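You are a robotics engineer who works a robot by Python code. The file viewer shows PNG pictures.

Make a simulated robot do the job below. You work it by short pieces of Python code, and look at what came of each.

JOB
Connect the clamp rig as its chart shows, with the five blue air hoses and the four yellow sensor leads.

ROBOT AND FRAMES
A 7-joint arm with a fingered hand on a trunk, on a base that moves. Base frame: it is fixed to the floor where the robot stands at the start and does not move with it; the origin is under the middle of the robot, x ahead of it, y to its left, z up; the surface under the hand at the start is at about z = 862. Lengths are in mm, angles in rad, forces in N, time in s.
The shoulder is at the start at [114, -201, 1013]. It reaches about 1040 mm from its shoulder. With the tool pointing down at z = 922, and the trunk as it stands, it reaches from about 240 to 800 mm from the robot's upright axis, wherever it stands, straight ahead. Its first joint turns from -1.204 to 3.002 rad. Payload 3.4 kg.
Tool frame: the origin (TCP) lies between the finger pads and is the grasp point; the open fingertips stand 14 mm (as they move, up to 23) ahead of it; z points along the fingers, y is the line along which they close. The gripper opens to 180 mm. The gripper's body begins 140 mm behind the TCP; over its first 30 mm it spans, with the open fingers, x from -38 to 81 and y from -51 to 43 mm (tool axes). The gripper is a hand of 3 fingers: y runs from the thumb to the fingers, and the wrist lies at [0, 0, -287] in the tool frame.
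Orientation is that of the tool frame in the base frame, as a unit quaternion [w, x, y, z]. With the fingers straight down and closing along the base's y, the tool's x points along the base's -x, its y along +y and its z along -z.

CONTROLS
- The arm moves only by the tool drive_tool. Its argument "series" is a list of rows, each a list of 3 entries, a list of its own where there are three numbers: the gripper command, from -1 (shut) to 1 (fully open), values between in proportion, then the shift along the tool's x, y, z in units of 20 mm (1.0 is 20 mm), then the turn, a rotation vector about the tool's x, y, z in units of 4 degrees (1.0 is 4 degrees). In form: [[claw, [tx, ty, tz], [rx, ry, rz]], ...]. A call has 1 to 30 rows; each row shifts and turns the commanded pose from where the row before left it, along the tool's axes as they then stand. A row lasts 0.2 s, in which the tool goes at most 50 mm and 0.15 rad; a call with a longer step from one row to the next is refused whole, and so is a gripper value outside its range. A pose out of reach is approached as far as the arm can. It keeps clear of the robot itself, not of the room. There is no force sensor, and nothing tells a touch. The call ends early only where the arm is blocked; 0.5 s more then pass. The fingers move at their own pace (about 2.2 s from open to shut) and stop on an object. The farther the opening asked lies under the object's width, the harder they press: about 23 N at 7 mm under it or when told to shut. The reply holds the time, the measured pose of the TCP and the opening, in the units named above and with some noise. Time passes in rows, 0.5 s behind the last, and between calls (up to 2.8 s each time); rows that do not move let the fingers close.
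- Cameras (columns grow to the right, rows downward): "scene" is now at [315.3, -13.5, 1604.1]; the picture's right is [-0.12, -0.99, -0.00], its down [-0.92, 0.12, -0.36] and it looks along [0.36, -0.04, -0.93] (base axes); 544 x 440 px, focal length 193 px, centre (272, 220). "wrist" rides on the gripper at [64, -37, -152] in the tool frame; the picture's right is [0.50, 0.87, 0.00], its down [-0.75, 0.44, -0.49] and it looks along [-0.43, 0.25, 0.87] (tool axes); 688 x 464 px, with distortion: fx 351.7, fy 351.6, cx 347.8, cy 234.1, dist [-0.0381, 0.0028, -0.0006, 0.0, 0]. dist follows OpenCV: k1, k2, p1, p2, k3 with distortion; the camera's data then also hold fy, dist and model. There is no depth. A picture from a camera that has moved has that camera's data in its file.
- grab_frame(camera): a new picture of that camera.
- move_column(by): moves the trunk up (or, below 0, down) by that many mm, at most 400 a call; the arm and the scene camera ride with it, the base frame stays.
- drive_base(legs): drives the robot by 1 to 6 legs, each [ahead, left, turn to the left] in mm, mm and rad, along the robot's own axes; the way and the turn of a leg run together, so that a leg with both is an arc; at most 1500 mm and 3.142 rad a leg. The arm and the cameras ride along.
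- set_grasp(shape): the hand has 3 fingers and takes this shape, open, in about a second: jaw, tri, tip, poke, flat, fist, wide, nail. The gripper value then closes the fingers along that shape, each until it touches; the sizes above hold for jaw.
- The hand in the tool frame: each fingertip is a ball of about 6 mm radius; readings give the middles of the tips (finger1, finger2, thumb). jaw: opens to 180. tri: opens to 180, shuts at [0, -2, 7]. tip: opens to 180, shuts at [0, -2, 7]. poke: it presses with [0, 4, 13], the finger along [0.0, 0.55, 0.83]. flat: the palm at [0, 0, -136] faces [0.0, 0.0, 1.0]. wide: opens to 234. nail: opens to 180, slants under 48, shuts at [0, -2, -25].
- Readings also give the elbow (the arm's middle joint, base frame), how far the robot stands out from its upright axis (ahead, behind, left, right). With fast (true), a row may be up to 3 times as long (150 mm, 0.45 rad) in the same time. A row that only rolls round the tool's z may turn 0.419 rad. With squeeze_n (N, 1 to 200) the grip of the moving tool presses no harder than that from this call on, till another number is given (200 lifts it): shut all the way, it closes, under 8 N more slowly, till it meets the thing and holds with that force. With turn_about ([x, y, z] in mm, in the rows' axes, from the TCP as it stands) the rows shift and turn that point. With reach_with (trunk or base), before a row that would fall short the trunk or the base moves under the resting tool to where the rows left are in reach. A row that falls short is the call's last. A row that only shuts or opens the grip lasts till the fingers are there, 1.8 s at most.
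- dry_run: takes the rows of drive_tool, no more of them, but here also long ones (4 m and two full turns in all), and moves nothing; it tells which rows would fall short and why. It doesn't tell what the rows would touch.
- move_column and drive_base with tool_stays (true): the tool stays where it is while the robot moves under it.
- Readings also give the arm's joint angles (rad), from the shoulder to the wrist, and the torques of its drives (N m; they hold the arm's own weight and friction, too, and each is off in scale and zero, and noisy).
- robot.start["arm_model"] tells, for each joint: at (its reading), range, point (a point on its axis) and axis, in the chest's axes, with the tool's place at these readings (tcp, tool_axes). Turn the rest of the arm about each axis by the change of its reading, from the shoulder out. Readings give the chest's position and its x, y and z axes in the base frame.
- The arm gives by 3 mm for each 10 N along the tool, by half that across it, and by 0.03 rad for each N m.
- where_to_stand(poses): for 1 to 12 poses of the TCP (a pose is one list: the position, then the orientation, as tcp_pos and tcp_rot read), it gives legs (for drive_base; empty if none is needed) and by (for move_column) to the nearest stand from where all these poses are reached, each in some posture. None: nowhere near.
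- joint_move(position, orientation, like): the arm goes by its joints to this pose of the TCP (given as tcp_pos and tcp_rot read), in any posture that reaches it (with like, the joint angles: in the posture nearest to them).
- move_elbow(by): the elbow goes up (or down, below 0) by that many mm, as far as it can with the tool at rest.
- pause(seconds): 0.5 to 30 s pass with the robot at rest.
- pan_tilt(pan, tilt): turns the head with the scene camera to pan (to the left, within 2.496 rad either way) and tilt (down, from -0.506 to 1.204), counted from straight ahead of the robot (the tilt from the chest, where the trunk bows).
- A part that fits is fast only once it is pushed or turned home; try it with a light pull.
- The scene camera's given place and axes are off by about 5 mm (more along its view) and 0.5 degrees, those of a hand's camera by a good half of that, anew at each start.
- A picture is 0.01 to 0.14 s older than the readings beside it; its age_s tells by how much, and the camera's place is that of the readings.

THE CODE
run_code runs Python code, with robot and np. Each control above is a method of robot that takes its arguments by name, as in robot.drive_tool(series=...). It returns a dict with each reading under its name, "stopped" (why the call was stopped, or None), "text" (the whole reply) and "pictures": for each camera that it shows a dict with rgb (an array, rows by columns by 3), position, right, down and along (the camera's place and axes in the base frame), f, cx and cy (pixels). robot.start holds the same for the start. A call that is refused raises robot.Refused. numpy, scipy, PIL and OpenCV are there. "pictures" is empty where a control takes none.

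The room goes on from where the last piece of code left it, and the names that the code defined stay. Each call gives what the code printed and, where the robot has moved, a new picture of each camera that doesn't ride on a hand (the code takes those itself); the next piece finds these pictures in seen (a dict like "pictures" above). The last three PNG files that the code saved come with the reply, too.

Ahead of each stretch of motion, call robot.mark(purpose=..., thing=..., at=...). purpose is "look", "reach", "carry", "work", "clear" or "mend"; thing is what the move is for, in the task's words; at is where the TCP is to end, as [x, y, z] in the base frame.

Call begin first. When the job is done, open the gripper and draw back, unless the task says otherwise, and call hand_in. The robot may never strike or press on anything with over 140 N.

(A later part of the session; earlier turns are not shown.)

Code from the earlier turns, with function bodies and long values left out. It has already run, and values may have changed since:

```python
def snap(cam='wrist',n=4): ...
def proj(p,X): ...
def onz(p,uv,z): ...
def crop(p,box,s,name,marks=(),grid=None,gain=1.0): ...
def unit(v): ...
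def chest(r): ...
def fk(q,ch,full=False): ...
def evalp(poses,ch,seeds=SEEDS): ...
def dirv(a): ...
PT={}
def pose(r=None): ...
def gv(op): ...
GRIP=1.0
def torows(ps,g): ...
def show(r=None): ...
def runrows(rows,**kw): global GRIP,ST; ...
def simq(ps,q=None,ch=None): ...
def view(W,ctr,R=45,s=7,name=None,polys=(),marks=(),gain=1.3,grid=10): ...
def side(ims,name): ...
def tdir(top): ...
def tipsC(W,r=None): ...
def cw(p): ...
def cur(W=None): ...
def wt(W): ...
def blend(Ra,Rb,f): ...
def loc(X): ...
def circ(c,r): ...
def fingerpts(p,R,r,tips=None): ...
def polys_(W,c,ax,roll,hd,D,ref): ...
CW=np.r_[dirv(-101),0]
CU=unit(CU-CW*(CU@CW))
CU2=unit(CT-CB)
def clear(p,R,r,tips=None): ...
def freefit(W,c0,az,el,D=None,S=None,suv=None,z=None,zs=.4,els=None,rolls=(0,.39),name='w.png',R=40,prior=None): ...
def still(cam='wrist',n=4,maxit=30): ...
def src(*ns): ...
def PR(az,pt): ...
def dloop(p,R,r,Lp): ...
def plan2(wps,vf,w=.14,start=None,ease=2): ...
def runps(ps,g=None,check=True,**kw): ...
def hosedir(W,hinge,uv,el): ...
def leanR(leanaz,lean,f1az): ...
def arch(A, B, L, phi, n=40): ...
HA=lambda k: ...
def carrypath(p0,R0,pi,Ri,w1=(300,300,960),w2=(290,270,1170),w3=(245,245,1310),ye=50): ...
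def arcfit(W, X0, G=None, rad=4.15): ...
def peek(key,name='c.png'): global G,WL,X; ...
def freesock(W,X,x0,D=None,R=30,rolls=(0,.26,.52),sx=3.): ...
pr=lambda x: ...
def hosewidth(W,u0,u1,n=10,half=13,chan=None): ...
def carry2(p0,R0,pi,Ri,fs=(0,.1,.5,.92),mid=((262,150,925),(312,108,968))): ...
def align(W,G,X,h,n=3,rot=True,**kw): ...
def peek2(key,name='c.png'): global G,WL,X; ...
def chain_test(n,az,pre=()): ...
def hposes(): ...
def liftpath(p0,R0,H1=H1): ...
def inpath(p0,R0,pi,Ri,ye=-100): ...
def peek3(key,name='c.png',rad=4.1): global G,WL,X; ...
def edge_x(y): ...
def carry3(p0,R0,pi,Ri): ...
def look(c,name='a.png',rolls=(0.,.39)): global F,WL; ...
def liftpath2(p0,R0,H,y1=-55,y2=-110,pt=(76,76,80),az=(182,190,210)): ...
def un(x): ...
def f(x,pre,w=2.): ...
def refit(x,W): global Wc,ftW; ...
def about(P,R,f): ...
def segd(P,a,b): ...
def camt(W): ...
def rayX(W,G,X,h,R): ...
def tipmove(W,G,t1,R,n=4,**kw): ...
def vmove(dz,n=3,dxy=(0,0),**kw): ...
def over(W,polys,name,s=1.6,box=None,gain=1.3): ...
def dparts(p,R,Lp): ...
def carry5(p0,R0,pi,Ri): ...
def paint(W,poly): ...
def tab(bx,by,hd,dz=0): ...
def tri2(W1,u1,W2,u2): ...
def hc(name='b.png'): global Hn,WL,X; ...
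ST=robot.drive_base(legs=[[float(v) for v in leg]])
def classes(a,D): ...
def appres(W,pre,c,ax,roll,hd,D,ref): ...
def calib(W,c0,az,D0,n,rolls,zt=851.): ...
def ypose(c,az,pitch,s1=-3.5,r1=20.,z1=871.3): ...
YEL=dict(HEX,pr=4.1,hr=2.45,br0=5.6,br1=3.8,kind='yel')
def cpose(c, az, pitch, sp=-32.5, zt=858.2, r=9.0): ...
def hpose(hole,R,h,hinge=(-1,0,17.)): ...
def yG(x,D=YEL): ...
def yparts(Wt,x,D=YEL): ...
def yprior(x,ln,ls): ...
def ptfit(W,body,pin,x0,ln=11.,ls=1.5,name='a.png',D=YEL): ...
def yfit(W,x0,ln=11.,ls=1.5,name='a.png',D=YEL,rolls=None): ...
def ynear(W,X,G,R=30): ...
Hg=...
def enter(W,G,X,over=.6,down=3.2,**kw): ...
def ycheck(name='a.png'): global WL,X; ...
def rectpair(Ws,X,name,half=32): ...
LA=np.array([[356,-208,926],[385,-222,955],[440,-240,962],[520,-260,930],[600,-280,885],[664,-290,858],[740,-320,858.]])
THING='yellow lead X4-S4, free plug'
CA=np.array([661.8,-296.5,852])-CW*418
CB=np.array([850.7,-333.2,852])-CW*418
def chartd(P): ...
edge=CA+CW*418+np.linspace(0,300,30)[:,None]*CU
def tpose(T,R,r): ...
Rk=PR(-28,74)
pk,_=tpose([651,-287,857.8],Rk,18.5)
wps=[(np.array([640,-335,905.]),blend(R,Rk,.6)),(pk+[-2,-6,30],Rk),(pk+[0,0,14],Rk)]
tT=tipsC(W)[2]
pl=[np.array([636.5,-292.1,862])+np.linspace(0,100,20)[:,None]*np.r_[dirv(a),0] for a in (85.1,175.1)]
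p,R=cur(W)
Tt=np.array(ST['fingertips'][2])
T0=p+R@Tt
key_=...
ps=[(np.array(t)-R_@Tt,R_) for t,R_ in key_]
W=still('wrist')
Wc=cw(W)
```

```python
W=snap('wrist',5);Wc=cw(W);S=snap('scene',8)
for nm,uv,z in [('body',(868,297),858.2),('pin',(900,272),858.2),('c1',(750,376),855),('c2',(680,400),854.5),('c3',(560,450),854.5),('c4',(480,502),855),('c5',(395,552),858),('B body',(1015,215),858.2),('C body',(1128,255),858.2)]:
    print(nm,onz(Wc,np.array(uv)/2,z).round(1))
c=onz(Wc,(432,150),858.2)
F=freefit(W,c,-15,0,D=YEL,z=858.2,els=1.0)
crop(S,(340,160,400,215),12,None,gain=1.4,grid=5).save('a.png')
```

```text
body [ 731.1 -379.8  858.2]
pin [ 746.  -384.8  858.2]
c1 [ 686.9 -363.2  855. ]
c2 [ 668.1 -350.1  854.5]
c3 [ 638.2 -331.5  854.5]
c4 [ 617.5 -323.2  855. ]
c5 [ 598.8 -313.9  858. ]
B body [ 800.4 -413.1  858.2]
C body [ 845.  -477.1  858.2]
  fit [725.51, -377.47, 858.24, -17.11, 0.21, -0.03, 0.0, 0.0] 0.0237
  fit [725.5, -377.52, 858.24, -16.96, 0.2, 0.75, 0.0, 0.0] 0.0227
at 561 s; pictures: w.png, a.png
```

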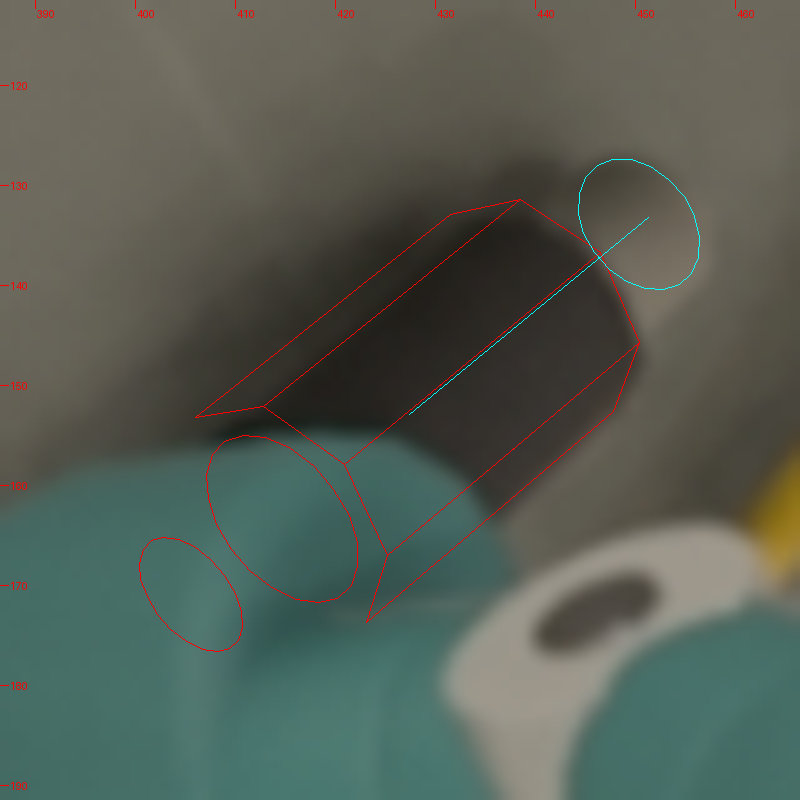

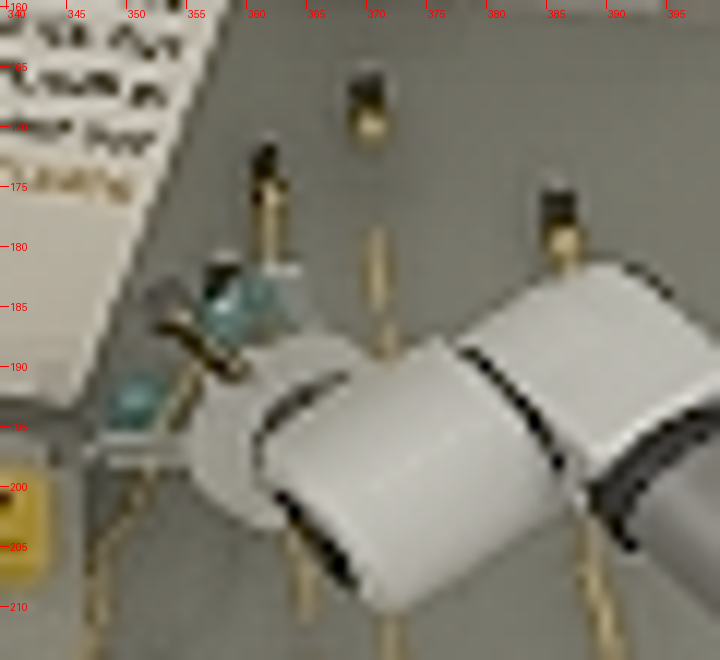

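```python
for az in(-19,-15,-10):
    pg,Rg=cpose(F['c'],az,43,sp=-30.5,zt=858.3);print(az,pg.round(1),clear(pg,Rg,14),clear(pg,Rg,18.5))
hg=F['c']-19.9*F['ax'];gp=hg[:2]-10.6*np.array(dirv(-21));print(hg,gp)
Rg=PR(-15,43);pg=np.r_[gp,858.3]-Rg@(-tdir('F1')*9/2+[0,0,7.])
p,R=cur(W)
wps=[(p+[9,-3,.6],blend(R,Rg,.45)),(pg+[-14,6,2.4],Rg),(pg+[-1,.4,2.0],Rg)]
ps=plan2(wps,lambda p,f:9,w=.08,start=(p,R),ease=1)
for i,(a,Ra) in enumerate(ps):
    r=np.interp(i/(len(ps)-1),[0,.3,.8,1],[18.5,18.5,14,14]);print(a.round(1),clear(a,Ra,r))
```

```text
-19 [ 694.7 -366.9  866.4] {'table': -1.0, 'plate': 22.8, 'chart': 9.5} {'table': -2.6, 'plate': 21.1, 'chart': 6.6}
-15 [ 694.1 -369.1  866.4] {'table': -1.0, 'plate': 23.6, 'chart': 15.3} {'table': -2.6, 'plate': 21.5, 'chart': 12.6}
-10 [ 693.4 -371.9  866.4] {'table': -1.0, 'chart': 22.7} {'table': -2.6, 'plate': 24.5, 'chart': 19.8}
[ 706.47 -371.72  858.17] [ 696.57 -367.92]
[ 662.  -352.4  869.9] {'table': 1.3, 'plate': 14.2, 'X': 20.5, 'chart': 21.2}
[ 666.2 -353.8  870.1] {'table': 1.4, 'plate': 14.5, 'X': 20.3, 'chart': 19.3}
[ 674.1 -357.4  869.9] {'table': 1.3, 'plate': 16.6, 'X': 21.9, 'chart': 16.3}
[ 681.7 -361.6  869. ] {'table': 1.0, 'plate': 19.0, 'chart': 14.7}
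[ 689.6 -365.2  868.5] {'table': 1.2, 'plate': 22.6, 'chart': 14.8}
[ 693.6 -367.   868.4] {'table': 1.0, 'plate': 24.2, 'chart': 14.2}
at 561 s; pictures: none, as the robot has not moved
```

```python
robot.mark(purpose='reach',thing=THING,at=pg.tolist())
runps(ps,[gv(24),gv(24),gv(19),gv(15),gv(15)],squeeze_n=12)
W=still('wrist');Wc=cw(W);print(tipsC(W).round(1))
F=freefit(W,F['c'],F['az'],0,D=YEL,z=858.2,els=1.0)
crop(W,(260,110,480,290),5,None,gain=1.5,grid=10).save('a.png')
```

```text
t 562.2 tcp [692.9, -368.4, 869.0] open 14.2 tips [[12.6, 6.4, 7.0], [-12.0, 6.3, 7.3], [-0.8, -13.8, 6.6]] 
  q [1.36, 1.492, -1.726, 1.693, -2.449, 0.62, -0.956] tq [11.56, 5.15, 9.71, -0.35, 0.09, -0.01, -0.07] elbow [198.4, -424.3, 1249.8] stop None
  rows 5 err [-0.69 -1.41  0.63] [ 0.05 -0.06  0.07]
[[ 708.1 -371.5  874.4]
 [ 691.1 -379.5  858.6]
 [ 696.3 -357.1  858.8]]
  fit [726.15, -377.24, 858.22, -16.31, 0.08, 0.01, -0.4, -0.1] 0.0464
  fit [726.15, -377.32, 858.23, -16.5, 0.16, 0.42, -0.4, -0.09] 0.045
at 563 s; pictures: scene, w.png, a.png
```

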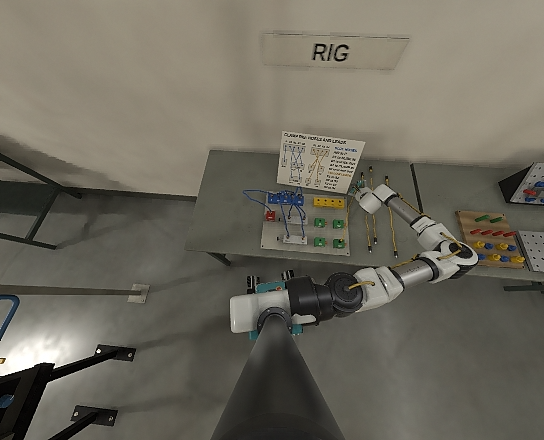

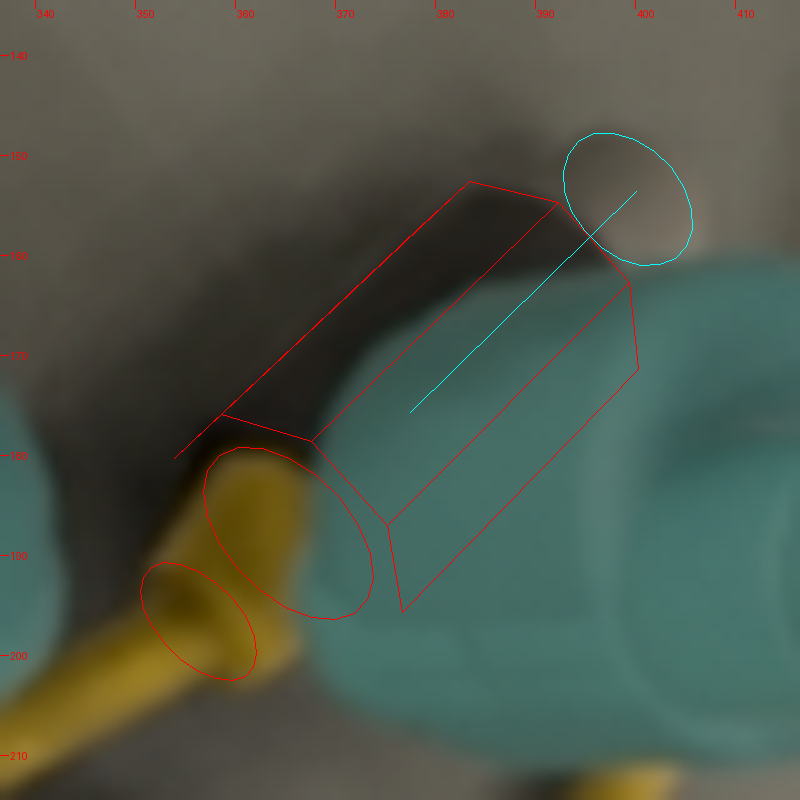

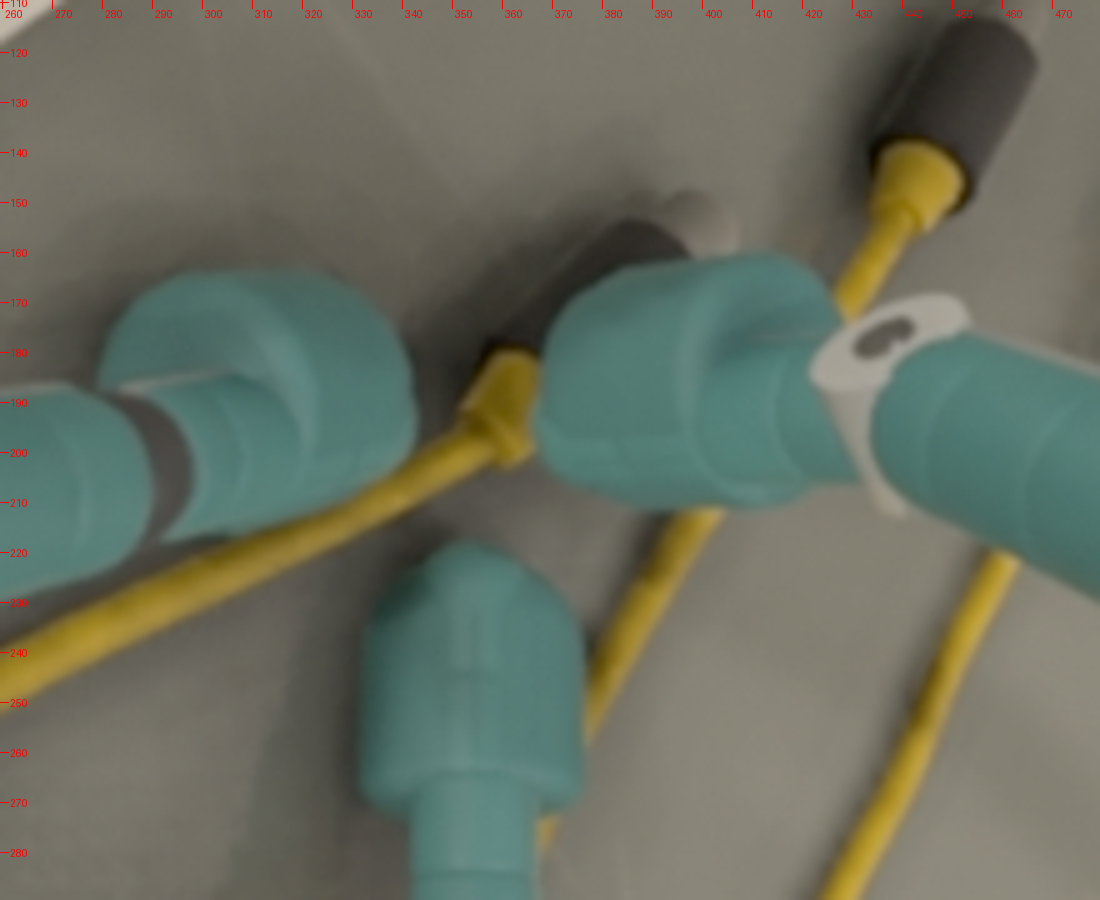

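```python
cab=np.array([onz(Wc,uv,z) for uv,z in[((357,196),858.2),((340,206),857.6),((300,226),856.5),((260,245),855.5)]]);print(cab.round(1),np.degrees(np.arctan2(*(cab[0]-cab[2])[1::-1])))
hg=F['c']-19.9*F['ax'];gp=hg[:2]-10.6*unit(cab[0]-cab[2])[:2];print(hg,gp)
Rg=PR(-19,43);pg=np.r_[gp,858.3]-Rg@(-tdir('F1')*9/2+[0,0,7.]);print(pg,clear(pg,Rg,14))
p,R=cur(W)
ps=[(p,R),((p+pg)/2+[0,0,.6],blend(R,Rg,.5)),(pg+[0,0,1.2],Rg),(pg+[0,0,1.2],Rg)]
runps(ps,gv(15),squeeze_n=12)
W=still('wrist');Wc=cw(W);print(tipsC(W).round(1))
crop(W,(290,140,430,260),7,None,gain=1.5,grid=10,marks=[proj(Wc,np.r_[gp,857.6])]).save('a.png')
```

```text
[[ 707.7 -371.8  858.2]
 [ 696.8 -366.1  857.6]
 [ 675.3 -352.9  856.5]
 [ 657.  -341.3  855.5]] -30.219189622071873
[ 707.07 -371.66  858.17] [ 697.92 -366.34]
[ 695.98 -365.67  866.37] {'table': -1.0, 'plate': 22.9, 'chart': 7.8}
t 563.6 tcp [694.8, -365.0, 869.1] open 15.8 tips [[12.6, 6.4, 7.0], [-12.9, 6.8, 8.1], [-0.8, -13.8, 6.6]] 
  q [1.356, 1.461, -1.712, 1.712, -2.503, 0.717, -0.85] tq [12.25, 5.0, 9.88, -0.09, 0.01, 0.14, -0.07] elbow [209.7, -420.8, 1247.4] stop None
  rows 3 err [-1.18  0.67  1.53] [-0.3  -0.08 -0.09]
[[ 709.7 -370.   874.2]
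 [ 692.  -377.9  857.5]
 [ 698.9 -355.   858.6]]
at 564 s; pictures: scene, a.png
```

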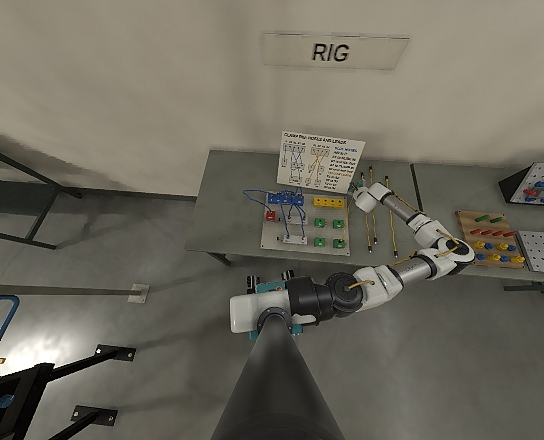

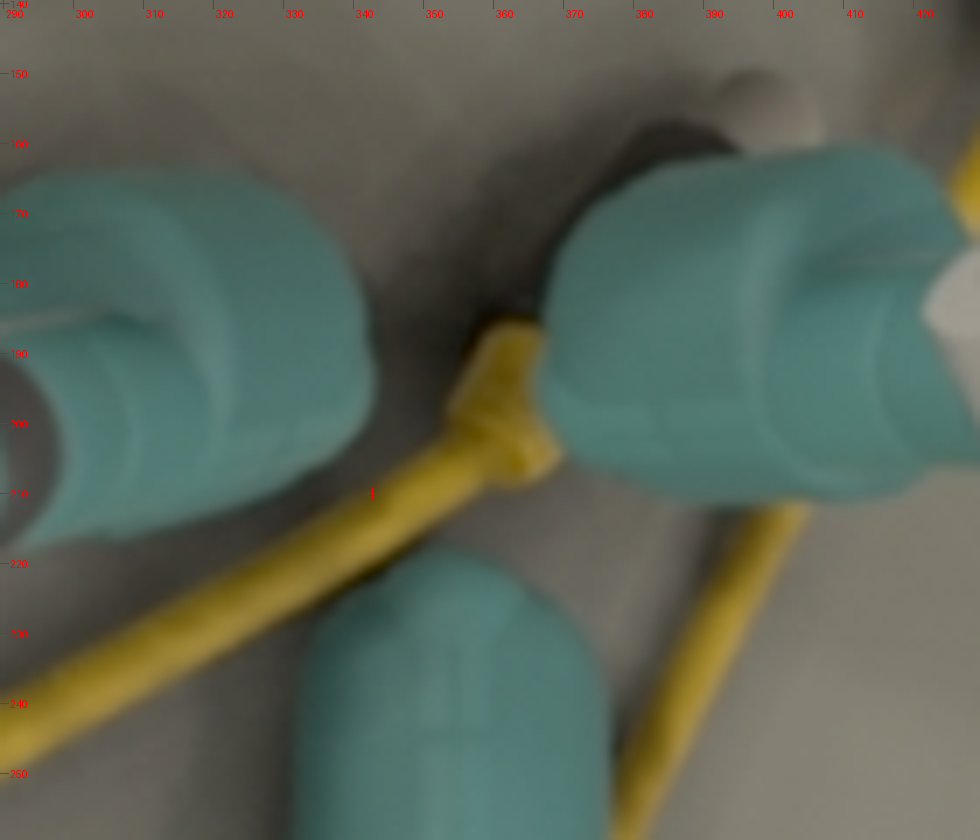

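```python
def yclose():
    p,R=pose()
    ps=[(p,R),(p+[0,0,-1.1],R),(p+[0,0,-2.2],R),(p+[0,0,-2.2],R)]
    runrows(torows(ps,[gv(8),gv(3.5),gv(3.5)]),squeeze_n=12);show()
yclose()
W=still('wrist');Wc=cw(W);print(tipsC(W).round(1))
crop(W,(290,140,430,260),7,None,gain=1.5,grid=10).save('a.png')
```

```text
t 564.9 tcp [694.7, -364.7, 864.1] open 0.0 tips [[8.6, 3.8, 7.1], [-5.3, 5.6, 8.8], [0.3, -5.9, 8.8]] 
  q [1.349, 1.459, -1.712, 1.712, -2.512, 0.714, -0.84] tq [11.73, 5.39, 8.92, -0.61, 0.24, 0.2, -0.18] elbow [210.5, -419.2, 1243.9] stop None
[[ 707.6 -368.3  867.7]
 [ 698.8 -374.4  858.4]
 [ 702.4 -362.1  857.7]]
at 565 s; pictures: scene, a.png
```

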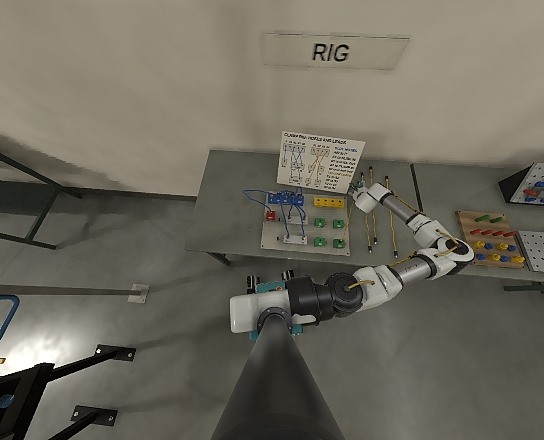

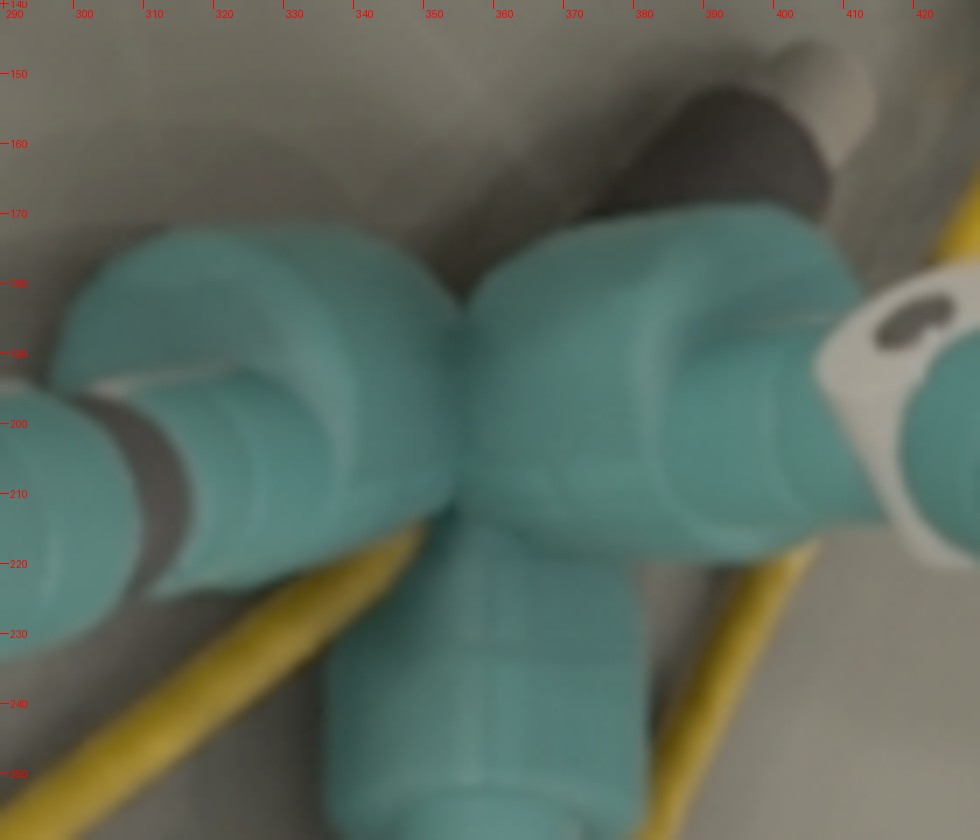

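```python
robot.mark(purpose='carry',thing='yellow lead X4-S4, plug to X4',at=(loc(PT['X4'])+[0,-8,55]).tolist())
vmove(16,3,dxy=(-2,0))
W=still('wrist');Wc=cw(W);print(tipsC(W).round(1))
Wt=wt(W)
side([crop(W,(290,130,440,260),6,None,gain=1.5,grid=10),view(Wt,Hg['c'],36,10.8,None,polys=polys_(Wt,*yparts(Wt,Hg['x'])),gain=1.6,grid=5)],'a.png')
```

```text
t 566.4 tcp [692.3, -364.6, 881.7] open 0.0 tips [[3.5, 3.0, 6.2], [-4.4, 5.4, 8.0], [-0.2, -5.5, 7.8]] 
  q [1.367, 1.482, -1.695, 1.735, -2.477, 0.737, -0.883] tq [12.82, 5.38, 9.93, -0.18, 0.14, -0.02, -0.11] elbow [201.3, -420.6, 1247.3] stop None
[[ 700.1 -368.6  880.2]
 [ 695.7 -373.5  874.9]
 [ 698.2 -362.2  873.7]]
at 569 s; pictures: scene, a.png
```

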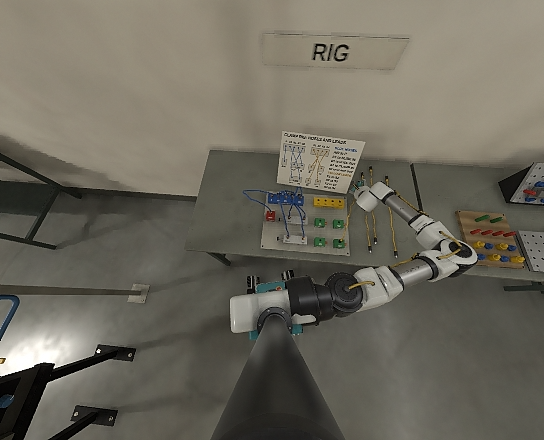

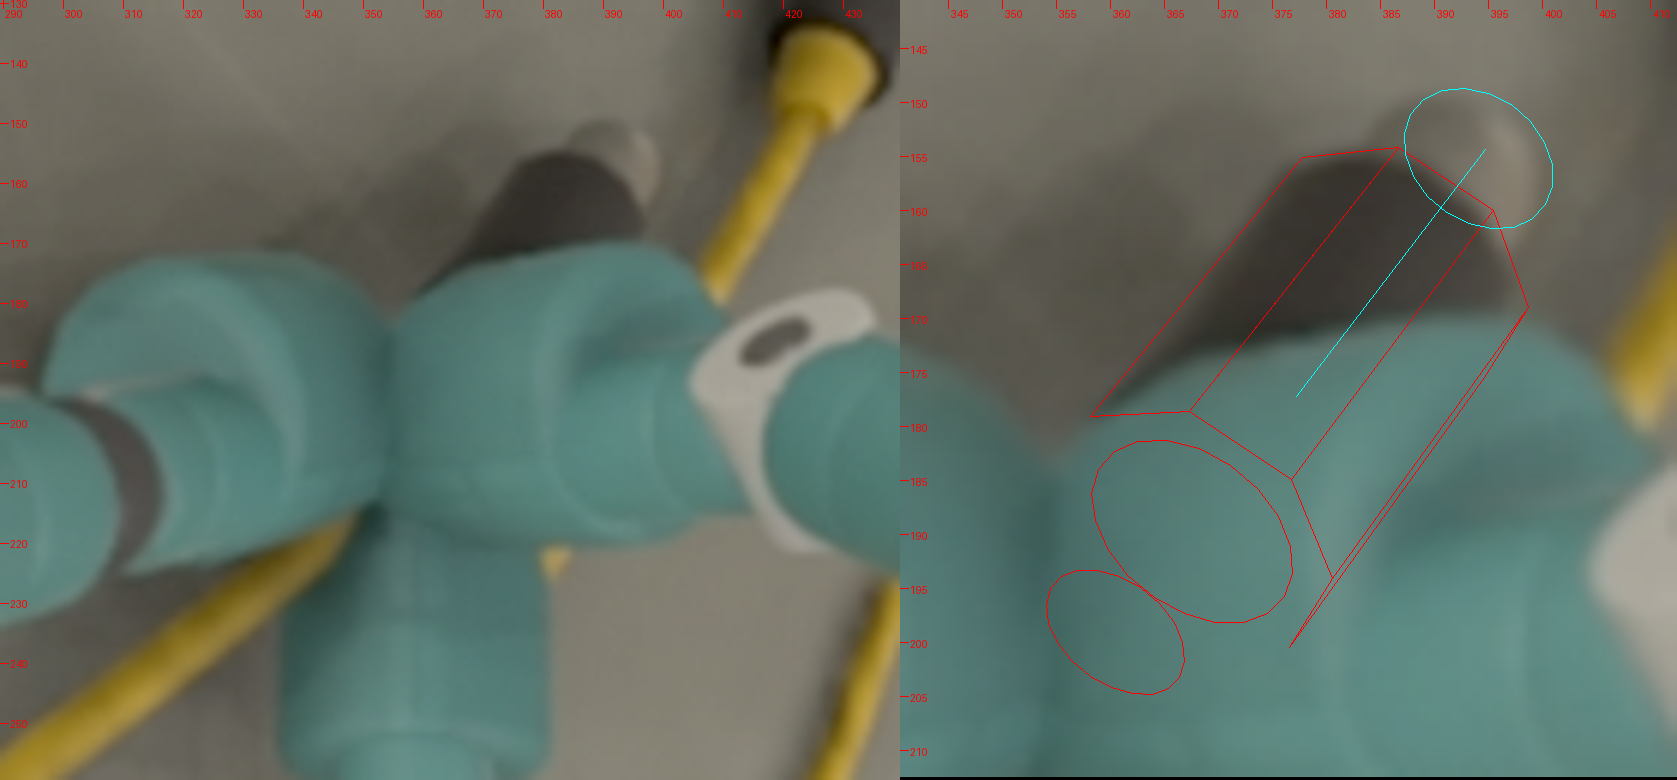

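```python
ch=chest(ST)
def armcl(q,ch):
    x,R,P,A=fk(q,ch,True)
    pts=[np.r_[P[3]*(1-s)+P[5]*s,48] for s in np.linspace(0,1,12)]+[np.r_[P[5],60],np.r_[P[6],52]]
    return round(float(chartd(np.array(pts))),0)
for key_ in('X1','X3','X4'):
  for dz in(0,150):
    chz=(ch[0]+[0,0,dz],ch[1]);azs=[255,270,285,300,315,330,345]
    poses=[hpose(loc(PT[key_]),leanR(a,35,a),0,hinge=(2.3,2.5,15)) for a in azs]
    sc,Qs,el=evalp(poses,chz)
    for a,(p_,R_),s_,q_,e_ in zip(azs,poses,sc,Qs,el):
        print(key_,dz,a,round(s_,2),q_.round(2),e_.round(0),'chart',round(chartd(fingerpts(p_,R_,7)),0),armcl(q_,chz))
```

```text
X1 0 255 -1.3 [ 2.93  2.55  0.97  0.03  0.33  1.25 -1.27] [  20. -259.  946.] chart 104.0 583.0
X1 0 270 -1.68 [ 0.62  0.3   1.71  0.43 -2.86  1.38 -1.55] [ 305. -173.  967.] chart 75.0 105.0
X1 0 285 -1.51 [ 0.88  0.41 -2.57  0.43  1.12  1.31 -1.92] [ 361. -160. 1011.] chart 51.0 59.0
X1 0 300 -1.75 [ 0.69  0.35  1.51  0.03 -2.86  1.38 -1.79] [ 327. -191.  993.] chart 35.0 46.0
X1 0 315 -1.71 [ 1.17 -0.31  1.15  0.43 -2.86  1.46 -2.47] [ 425.   76. 1125.] chart 27.0 18.0
X1 0 330 -1.73 [-1.1   2.57 -0.83  0.43  1.52  0.92 -2.54] [ 405. -249. 1382.] chart 22.0 279.0
X1 0 345 -1.75 [-1.11  2.57 -0.89  0.43  1.52  0.89 -2.48] [ 406. -250. 1378.] chart 16.0 273.0
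X1 150 255 -1.49 [ 0.59  0.59  1.91  0.03 -2.86  0.81 -1.61] [ 274. -274. 1156.] chart 104.0 149.0
X1 150 270 -1.62 [ 0.54  0.26  1.75  0.43 -2.86  1.37 -1.57] [ 280. -163. 1098.] chart 75.0 99.0
X1 150 285 -1.71 [ 0.61  0.37  1.64  0.03 -2.86  1.26 -1.83] [ 302. -199. 1127.] chart 51.0 33.0
X1 150 300 -1.8 [-1.05  2.57 -0.62  0.43  1.53  0.88 -2.69] [ 404. -245. 1543.] chart 35.0 444.0
X1 150 315 -1.78 [-1.07  2.57 -0.68  0.43  1.53  0.85 -2.64] [ 405. -246. 1539.] chart 27.0 436.0
X1 150 330 -1.79 [-1.08  2.57 -0.74  0.43  1.53  0.81 -2.6 ] [ 405. -247. 1535.] chart 22.0 428.0
X1 150 345 -1.58 [ 1.19 -0.05 -2.3   0.03  0.2   0.5   3.  ] [ 427.   29. 1246.] chart 16.0 35.0
X3 0 255 -1.31 [ 2.97  2.44  0.63  0.43  0.65  1.19 -1.44] [  35. -297.  970.] chart 101.0 588.0
X3 0 270 -1.58 [ 0.58  0.52  1.72  0.03 -2.86  1.28 -1.72] [ 281. -252.  994.] chart 73.0 116.0
X3 0 285 -1.53 [ 0.85  0.47 -2.57  0.44  1.09  1.39 -1.95] [ 349. -184. 1009.] chart 45.0 72.0
X3 0 300 -1.77 [ 0.68  0.41  1.55  0.03 -2.86  1.42 -1.85] [ 319. -211.  997.] chart 28.0 50.0
X3 0 315 -1.73 [-1.07  2.57 -0.8   0.43  1.52  0.98 -2.67] [ 403. -249. 1388.] chart 20.0 288.0
X3 0 330 -1.72 [-1.09  2.57 -0.84  0.43  1.52  0.94 -2.63] [ 405. -249. 1384.] chart 16.0 281.0
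X3 0 345 -1.73 [-1.11  2.57 -0.89  0.43  1.52  0.91 -2.59] [ 406. -250. 1379.] chart 10.0 275.0
X3 150 255 -1.55 [ 0.49  0.36  1.88  0.43 -2.86  1.3  -1.51] [ 260. -198. 1100.] chart 101.0 175.0
X3 150 270 -1.06 [ 0.24  0.53  2.4   0.47  1.65  1.38 -1.31] [ 162. -261. 1097.] chart 73.0 440.0
X3 150 285 -1.72 [ 0.65  0.27 -2.57  0.03  1.17  1.48 -1.9 ] [ 300. -116. 1098.] chart 45.0 41.0
X3 150 300 -1.77 [ 0.88  0.36 -2.57  0.43  1.16  1.38 -2.08] [ 363. -141. 1156.] chart 28.0 16.0
X3 150 315 -1.7 [ 1.16 -0.14  1.16  0.03 -2.86  1.27 -2.66] [ 441.   11. 1267.] chart 20.0 62.0
X3 150 330 -1.77 [-1.08  2.57 -0.74  0.43  1.53  0.84 -2.67] [ 405. -247. 1536.] chart 16.0 431.0
X3 150 345 -1.8 [-1.1   2.57 -0.8   0.43  1.52  0.8  -2.64] [ 406. -248. 1532.] chart 10.0 423.0
X4 0 255 -1.24 [ 2.97  2.55  1.27  0.03  0.14  1.38 -1.19] [  40. -252.  938.] chart 97.0 559.0
X4 0 270 -1.64 [ 0.57  0.54  1.78  0.03 -2.86  1.31 -1.73] [ 274. -261.  995.] chart 90.0 129.0
X4 0 285 -1.72 [ 0.62  0.51  1.7   0.03 -2.86  1.37 -1.76] [ 292. -249.  999.] chart 55.0 90.0
X4 0 300 -1.7 [ 0.93  0.23  1.28  0.03 -2.86  1.41 -2.34] [ 399. -137. 1048.] chart 26.0 -49.0
X4 0 315 -1.72 [-1.07  2.57 -0.81  0.43  1.52  1.   -2.71] [ 403. -249. 1389.] chart 16.0 289.0
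X4 0 330 -1.71 [-1.09  2.57 -0.85  0.43  1.52  0.95 -2.67] [ 404. -249. 1384.] chart 15.0 282.0
X4 0 345 -1.73 [-1.11  2.57 -0.89  0.43  1.52  0.91 -2.63] [ 405. -250. 1380.] chart 7.0 275.0
X4 150 255 -1.09 [ 2.97  2.57  1.5   0.03 -0.11  1.5  -1.21] [  45. -245. 1083.] chart 97.0 545.0
X4 150 270 -1.5 [ 2.97  2.34  0.05  0.43  0.58  1.62 -1.76] [  41. -338. 1158.] chart 90.0 643.0
X4 150 285 -1.13 [ 2.97  2.23  1.19  0.43 -0.02  1.15 -1.03] [  64. -348. 1165.] chart 55.0 595.0
X4 150 300 -1.78 [-1.04  2.57 -0.64  0.43  1.53  0.94 -2.74] [ 402. -246. 1545.] chart 26.0 447.0
X4 150 315 -1.65 [ 1.35 -0.19  1.06  0.03 -2.86  1.18 -2.69] [ 458.   34. 1339.] chart 16.0 154.0
X4 150 330 -1.74 [ 1.35  0.   -2.57  0.03  1.07  0.75  3.  ] [ 454.    5. 1299.] chart 15.0 100.0
X4 150 345 -1.79 [-1.09  2.57 -0.79  0.43  1.52  0.81 -2.67] [ 405. -248. 1533.] chart 7.0 425.0
at 569 s; pictures: none, as the robot has not moved
```

```python
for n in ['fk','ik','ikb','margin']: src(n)
print(fk(np.array(ST['joint angles']),chest(ST))[0],ST['tcp_pos'])
```

```text
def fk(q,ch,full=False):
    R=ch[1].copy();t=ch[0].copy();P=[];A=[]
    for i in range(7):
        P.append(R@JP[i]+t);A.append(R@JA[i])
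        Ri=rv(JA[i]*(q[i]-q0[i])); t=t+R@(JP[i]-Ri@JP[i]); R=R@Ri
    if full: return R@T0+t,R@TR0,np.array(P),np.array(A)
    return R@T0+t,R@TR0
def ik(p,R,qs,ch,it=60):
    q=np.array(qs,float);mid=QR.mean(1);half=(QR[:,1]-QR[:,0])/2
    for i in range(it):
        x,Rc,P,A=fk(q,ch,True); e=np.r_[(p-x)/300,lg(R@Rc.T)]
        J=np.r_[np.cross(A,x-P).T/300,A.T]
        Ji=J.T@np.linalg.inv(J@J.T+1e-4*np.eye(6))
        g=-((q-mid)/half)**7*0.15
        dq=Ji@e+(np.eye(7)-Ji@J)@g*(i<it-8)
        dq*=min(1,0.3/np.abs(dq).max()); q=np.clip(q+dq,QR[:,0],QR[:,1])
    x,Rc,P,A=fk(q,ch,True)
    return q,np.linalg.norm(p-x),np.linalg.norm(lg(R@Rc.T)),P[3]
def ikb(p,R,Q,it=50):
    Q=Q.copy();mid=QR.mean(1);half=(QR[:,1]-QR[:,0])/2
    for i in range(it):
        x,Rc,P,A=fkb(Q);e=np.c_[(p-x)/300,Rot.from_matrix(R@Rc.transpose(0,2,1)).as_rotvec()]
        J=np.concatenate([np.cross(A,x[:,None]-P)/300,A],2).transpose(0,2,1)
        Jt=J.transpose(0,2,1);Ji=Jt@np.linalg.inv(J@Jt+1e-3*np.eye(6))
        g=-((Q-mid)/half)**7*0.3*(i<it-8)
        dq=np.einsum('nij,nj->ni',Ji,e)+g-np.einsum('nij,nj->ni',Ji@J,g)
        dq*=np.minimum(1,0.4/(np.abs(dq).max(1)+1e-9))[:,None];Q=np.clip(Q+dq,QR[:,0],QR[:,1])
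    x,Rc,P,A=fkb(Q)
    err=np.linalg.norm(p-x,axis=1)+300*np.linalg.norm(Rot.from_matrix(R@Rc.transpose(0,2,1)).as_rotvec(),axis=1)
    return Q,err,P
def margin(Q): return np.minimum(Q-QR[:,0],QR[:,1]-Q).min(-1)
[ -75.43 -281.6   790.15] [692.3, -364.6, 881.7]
at 569 s; pictures: none, as the robot has not moved
```

```python
T0=np.array(robot.start['arm_model']['tcp'],float)
print(fk(np.array(ST['joint angles']),chest(ST))[0],ST['tcp_pos'])
for key_ in('X1','X3','X4'):
  for dz,dx in((0,0),(150,0)):
    chz=(ch[0]+[dx,0,dz],ch[1]);azs=[255,270,285,300,315,330,345]
    poses=[hpose(loc(PT[key_]),leanR(a,35,a),0,hinge=(2.3,2.5,15)) for a in azs]
    sc,Qs,el=evalp(poses,chz)
    for a,(p_,R_),s_,q_,e_ in zip(azs,poses,sc,Qs,el):
        print(key_,dz,a,round(s_,2),q_.round(2),e_.round(0),'chart',round(chartd(fingerpts(p_,R_,7)),0),armcl(q_,chz))
```

```text
[ 688.14 -363.37  885.68] [692.3, -364.6, 881.7]
X1 0 255 0.7 [ 0.47  1.23 -0.44  1.56 -1.34  1.31 -0.07] [ 222. -401. 1151.] chart 104.0 170.0
X1 0 270 0.35 [-0.8   2.15  0.05  1.56 -0.18  0.88 -0.94] [ 308. -352. 1387.] chart 75.0 138.0
X1 0 285 0.23 [-0.93  2.27  0.09  1.4  -0.13  1.08 -1.17] [ 346. -321. 1385.] chart 51.0 105.0
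X1 0 300 0.12 [-1.04  2.36  0.15  1.24 -0.14  1.26 -1.36] [ 379. -290. 1374.] chart 35.0 71.0
X1 0 315 0.02 [-1.13  2.45  0.2   1.09 -0.19  1.42 -1.54] [ 406. -260. 1359.] chart 27.0 45.0
X1 0 330 -0.07 [-1.15  2.54  0.22  0.98 -0.25  1.54 -1.73] [ 424. -228. 1362.] chart 22.0 46.0
X1 0 345 -0.15 [-1.15  2.57  0.28  0.9  -0.37  1.62 -1.9 ] [ 428. -219. 1364.] chart 16.0 54.0
X1 150 255 0.87 [ 0.33  1.08 -0.5   1.39 -1.41  1.14 -0.28] [ 217. -375. 1240.] chart 104.0 170.0
X1 150 270 0.68 [ 0.52  1.02 -0.63  1.22 -1.38  1.32 -0.55] [ 255. -357. 1238.] chart 75.0 138.0
X1 150 285 -0.22 [-1.15  2.43 -0.01  1.32  0.3   0.94 -1.55] [ 401. -271. 1499.] chart 51.0 111.0
X1 150 300 -0.34 [-1.15  2.51 -0.01  1.17  0.23  1.11 -1.67] [ 416. -244. 1507.] chart 35.0 108.0
X1 150 315 -0.43 [-1.15  2.57  0.    1.04  0.13  1.25 -1.79] [ 425. -226. 1511.] chart 27.0 121.0
X1 150 330 -0.51 [-1.15  2.57  0.06  0.94 -0.01  1.35 -1.91] [ 425. -225. 1512.] chart 22.0 141.0
X1 150 345 -0.56 [-1.15  2.57  0.12  0.88 -0.17  1.41 -2.03] [ 426. -223. 1512.] chart 16.0 156.0
X3 0 255 0.69 [ 0.34  1.34 -0.37  1.44 -1.2   1.32 -0.28] [ 197. -417. 1179.] chart 101.0 170.0
X3 0 270 0.38 [-0.77  2.07 -0.02  1.42 -0.21  1.03 -1.04] [ 285. -373. 1373.] chart 73.0 139.0
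X3 0 285 0.24 [-0.91  2.21 -0.    1.27 -0.11  1.21 -1.3 ] [ 332. -337. 1377.] chart 45.0 106.0
X3 0 300 0.11 [-1.04  2.32  0.04  1.12 -0.11  1.37 -1.5 ] [ 368. -307. 1366.] chart 28.0 72.0
X3 0 315 0.02 [-1.14  2.4   0.07  0.98 -0.15  1.51 -1.69] [ 396. -278. 1352.] chart 20.0 40.0
X3 0 330 -0.08 [-1.15  2.49  0.09  0.88 -0.22  1.6  -1.89] [ 413. -250. 1356.] chart 16.0 42.0
X3 0 345 -0.13 [-1.15  2.55  0.13  0.84 -0.34  1.65 -2.06] [ 424. -228. 1361.] chart 10.0 45.0
X3 150 255 0.84 [ 0.27  1.16 -0.47  1.26 -1.26  1.17 -0.48] [ 202. -392. 1262.] chart 101.0 170.0
X3 150 270 0.64 [ 0.52  1.1  -0.68  1.08 -1.26  1.36 -0.74] [ 245. -374. 1261.] chart 73.0 139.0
X3 150 285 0.5 [ 0.78  1.04 -0.95  0.9  -1.24  1.51 -1.  ] [ 292. -352. 1271.] chart 45.0 106.0
X3 150 300 -0.39 [-1.15  2.45 -0.1   1.05  0.26  1.23 -1.78] [ 403. -268. 1500.] chart 28.0 113.0
X3 150 315 -0.48 [-1.15  2.52 -0.1   0.94  0.17  1.34 -1.91] [ 416. -245. 1507.] chart 20.0 130.0
X3 150 330 -0.53 [-1.15  2.57 -0.08  0.86  0.06  1.41 -2.05] [ 424. -229. 1511.] chart 16.0 148.0
X3 150 345 -0.56 [-1.15  2.57 -0.01  0.81 -0.11  1.45 -2.18] [ 425. -227. 1511.] chart 10.0 158.0
X4 0 255 0.69 [ 0.35  1.4  -0.44  1.36 -1.1   1.31 -0.4 ] [ 190. -424. 1201.] chart 97.0 180.0
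X4 0 270 0.48 [ 0.75  1.31 -0.79  1.19 -1.13  1.52 -0.64] [ 233. -407. 1191.] chart 90.0 150.0
X4 0 285 0.22 [-0.93  2.19 -0.05  1.18 -0.08  1.28 -1.37] [ 329. -343. 1370.] chart 55.0 118.0
X4 0 300 0.09 [-1.06  2.3  -0.02  1.03 -0.07  1.44 -1.58] [ 366. -312. 1358.] chart 26.0 85.0
X4 0 315 -0.01 [-1.15  2.39  0.    0.9  -0.11  1.56 -1.78] [ 394. -283. 1346.] chart 16.0 50.0
X4 0 330 -0.11 [-1.15  2.47  0.01  0.81 -0.17  1.64 -1.97] [ 409. -257. 1353.] chart 15.0 43.0
X4 0 345 -0.15 [-1.15  2.53  0.06  0.78 -0.31  1.68 -2.14] [ 419. -238. 1359.] chart 7.0 46.0
X4 150 255 0.82 [ 0.28  1.2  -0.51  1.18 -1.18  1.19 -0.58] [ 200. -398. 1274.] chart 97.0 180.0
X4 150 270 0.6 [ 0.54  1.12 -0.69  0.99 -1.23  1.4  -0.84] [ 244. -377. 1267.] chart 90.0 150.0
X4 150 285 0.46 [ 0.81  1.05 -0.98  0.79 -1.22  1.55 -1.1 ] [ 293. -354. 1277.] chart 55.0 118.0
X4 150 300 -0.44 [-1.15  2.42 -0.15  0.98  0.29  1.3  -1.83] [ 396. -279. 1497.] chart 26.0 129.0
X4 150 315 -0.52 [-1.15  2.49 -0.15  0.87  0.21  1.4  -1.98] [ 409. -257. 1504.] chart 16.0 143.0
X4 150 330 -0.57 [-1.15  2.54 -0.14  0.8   0.09  1.46 -2.12] [ 419. -237. 1509.] chart 15.0 158.0
X4 150 345 -0.58 [-1.15  2.57 -0.08  0.77 -0.07  1.47 -2.25] [ 424. -229. 1511.] chart 7.0 165.0
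at 569 s; pictures: none, as the robot has not moved
```

```python
W=snap('wrist',5);Wc=cw(W)
over(Wc,[],'b.png',s=2)
FB=freefit(W,[799,-413,858.2],-5,0,D=YEL,z=858.2,els=1.0,name='w.png',R=30)
FC=freefit(W,[844,-477,858.2],-5,0,D=YEL,z=858.2,els=1.0,name='a.png',R=30)
```

```text
fit [793.87, -412.63, 858.27, -4.83, -0.28, -0.04, 0.75, -0.59] 0.0427
  fit [793.85, -412.58, 858.27, -4.73, -0.33, 0.68, 0.72, -0.58] 0.0453
  fit [837.08, -474.15, 858.25, -7.96, -0.6, -0.02, -0.12, 0.17] 0.0471
  fit [836.98, -474.01, 858.26, -8.15, -0.47, 0.62, -0.09, 0.18] 0.0504
at 569 s; pictures: b.png, w.png, a.png
```

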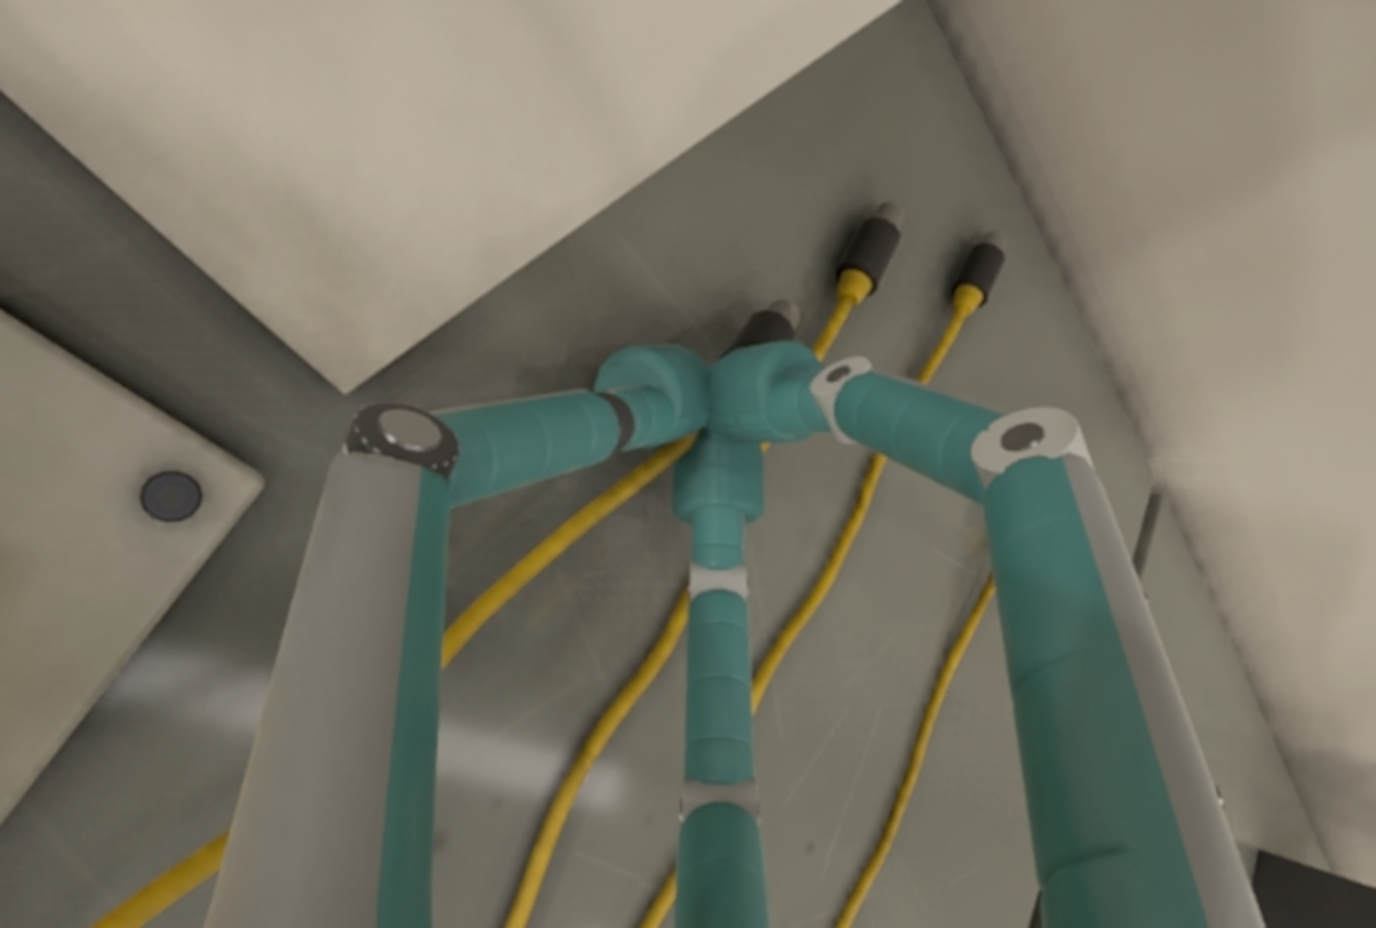

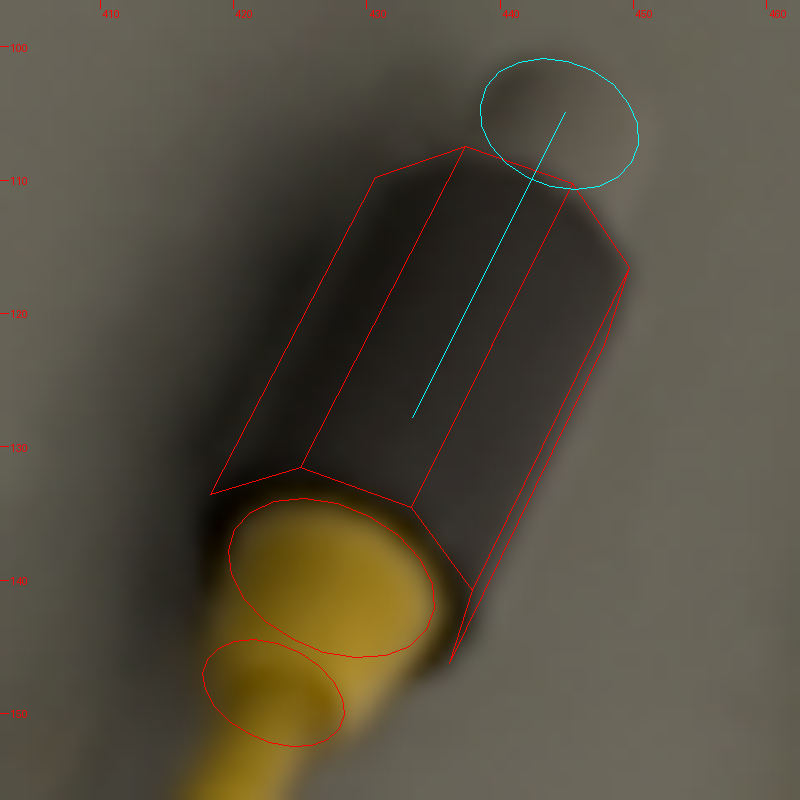

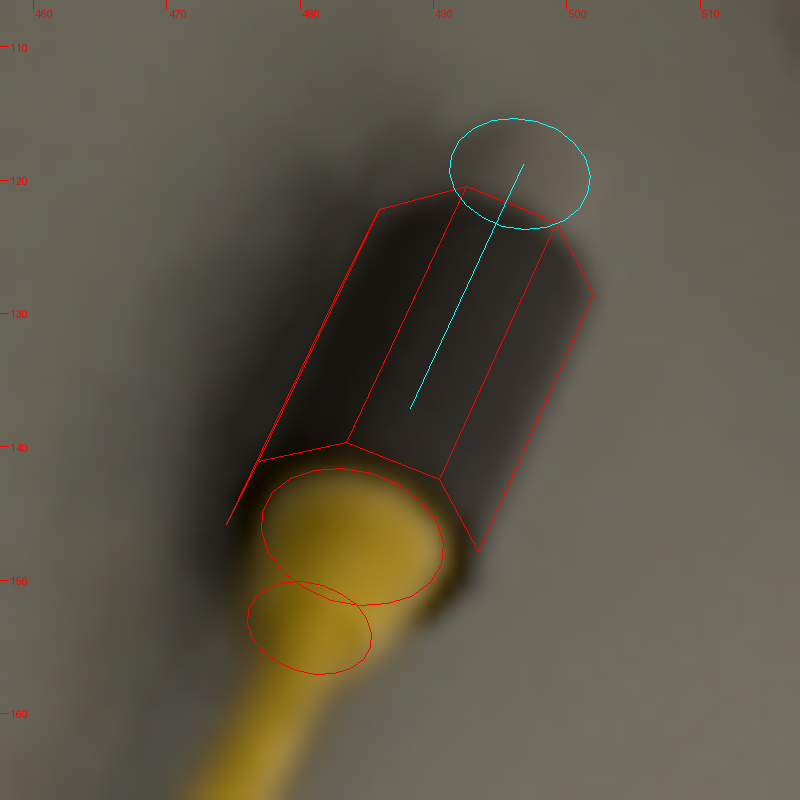

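```python
def ygrip(F,daz=0,caz=None):
    hg_=F['c']-19.9*F['ax'];caz=F['az'] if caz is None else caz;gp_=hg_[:2]-10.6*np.array(dirv(caz));R_=PR(F['az']+daz,43)
    return np.r_[gp_,858.3]-R_@(-tdir('F1')*9/2+[0,0,7.]),R_
p,R=cur(W)
for hA,aA in(((707,-371),-12),((710,-360),-8),((712,-352),-5)):
    L_=np.array([np.r_[np.array(hA)+s*np.array(dirv(aA)),858.2] for s in (8,20,32,43)])
    for daz in(0,6):
        pB,RB=ygrip(FB,daz);print(hA,daz,dloop(pB,RB,14,L_)-4.7,clear(pB,RB,14))
    Rd=PR(aA-4,43);pd=np.r_[hA,861]-Rd@np.array([2.3,2.5,15.]);print('  put',pd.round(1),clear(pd,Rd,17))
print(R@Hg['ax'],p+R@Hg['x'][:3])
for F_ in(FB,FC):
    a,Ra=ygrip(F_);q=simq([pose(),(a,Ra)])[-1];print(a.round(0),q[0].round(2),q[1])
```

```text
(707, -371) 0 -6.7 {'table': -1.0, 'chart': 38.5}
(707, -371) 6 -4.7 {'table': -1.0}
  put [ 694.6 -366.4  868.9] {'table': 0.4, 'plate': 23.2, 'chart': 10.5}
(710, -360) 0 0.2999999999999998 {'table': -1.0, 'chart': 38.5}
(710, -360) 6 3.3 {'table': -1.0}
  put [ 697.3 -356.3  868.9] {'table': 0.4, 'plate': 20.5, 'chart': 3.9}
(712, -352) 0 7.3 {'table': -1.0, 'chart': 38.5}
(712, -352) 6 10.3 {'table': -1.0}
  put [ 699.1 -348.9  868.9] {'table': 0.4, 'plate': 19.1, 'chart': -0.9}
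[ 0.94 -0.31 -0.14] [ 705.04 -370.48  873.37]
[ 761. -410.  866.] [ 1.31  1.37 -1.78  1.22 -1.55  0.27 -1.97] 4.547473508864641e-13
[ 805. -470.  866.] [ 1.17  1.25 -1.65  0.92 -1.1   0.3  -2.43] 4.2915840113384717e-13
at 569 s; pictures: none, as the robot has not moved
```

```python
Rd=PR(-4,43);pd=np.r_[710,-357,861.5]-Rd@np.array([2.3,2.5,15.]);print(pd,clear(pd,Rd,15))
p,R=cur(W)
ps=plan2([((p+pd)/2+[0,1,2],blend(R,Rd,.7)),(pd,Rd)],lambda p,f:8,w=.08,start=(p,R),ease=1)
robot.mark(purpose='carry',thing='yellow lead X4-S4, lay its free plug clear of the chart until X1 to X3 are done',at=pd.tolist())
runps(ps+[ps[-1]],[GRIP]*(len(ps)-1)+[gv(15)],squeeze_n=12)
W=still('wrist');Wc=cw(W);print(tipsC(W).round(1))
over(Wc,[],'b.png',s=2)
```

```text
[ 696.92 -355.07  869.36] {'table': 1.7, 'plate': 21.6, 'chart': 10.8}
t 572.1 tcp [697.1, -354.4, 869.4] open 16.1 tips [[12.9, 7.2, 8.7], [-12.7, 6.7, 6.9], [0.2, -15.2, 6.9]] 
  q [1.335, 1.517, -1.737, 1.609, -2.176, 0.407, -1.361] tq [11.09, 5.49, 9.71, -0.43, 0.31, -0.12, -0.06] elbow [188.8, -425.9, 1248.5] stop None
  rows 6 err [0.18 0.67 0.04] [ 0.08 -0.08  0.02]
[[ 715.  -356.1  874.4]
 [ 697.6 -367.3  859.3]
 [ 699.5 -341.9  859.4]]
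at 572 s; pictures: scene, b.png
```

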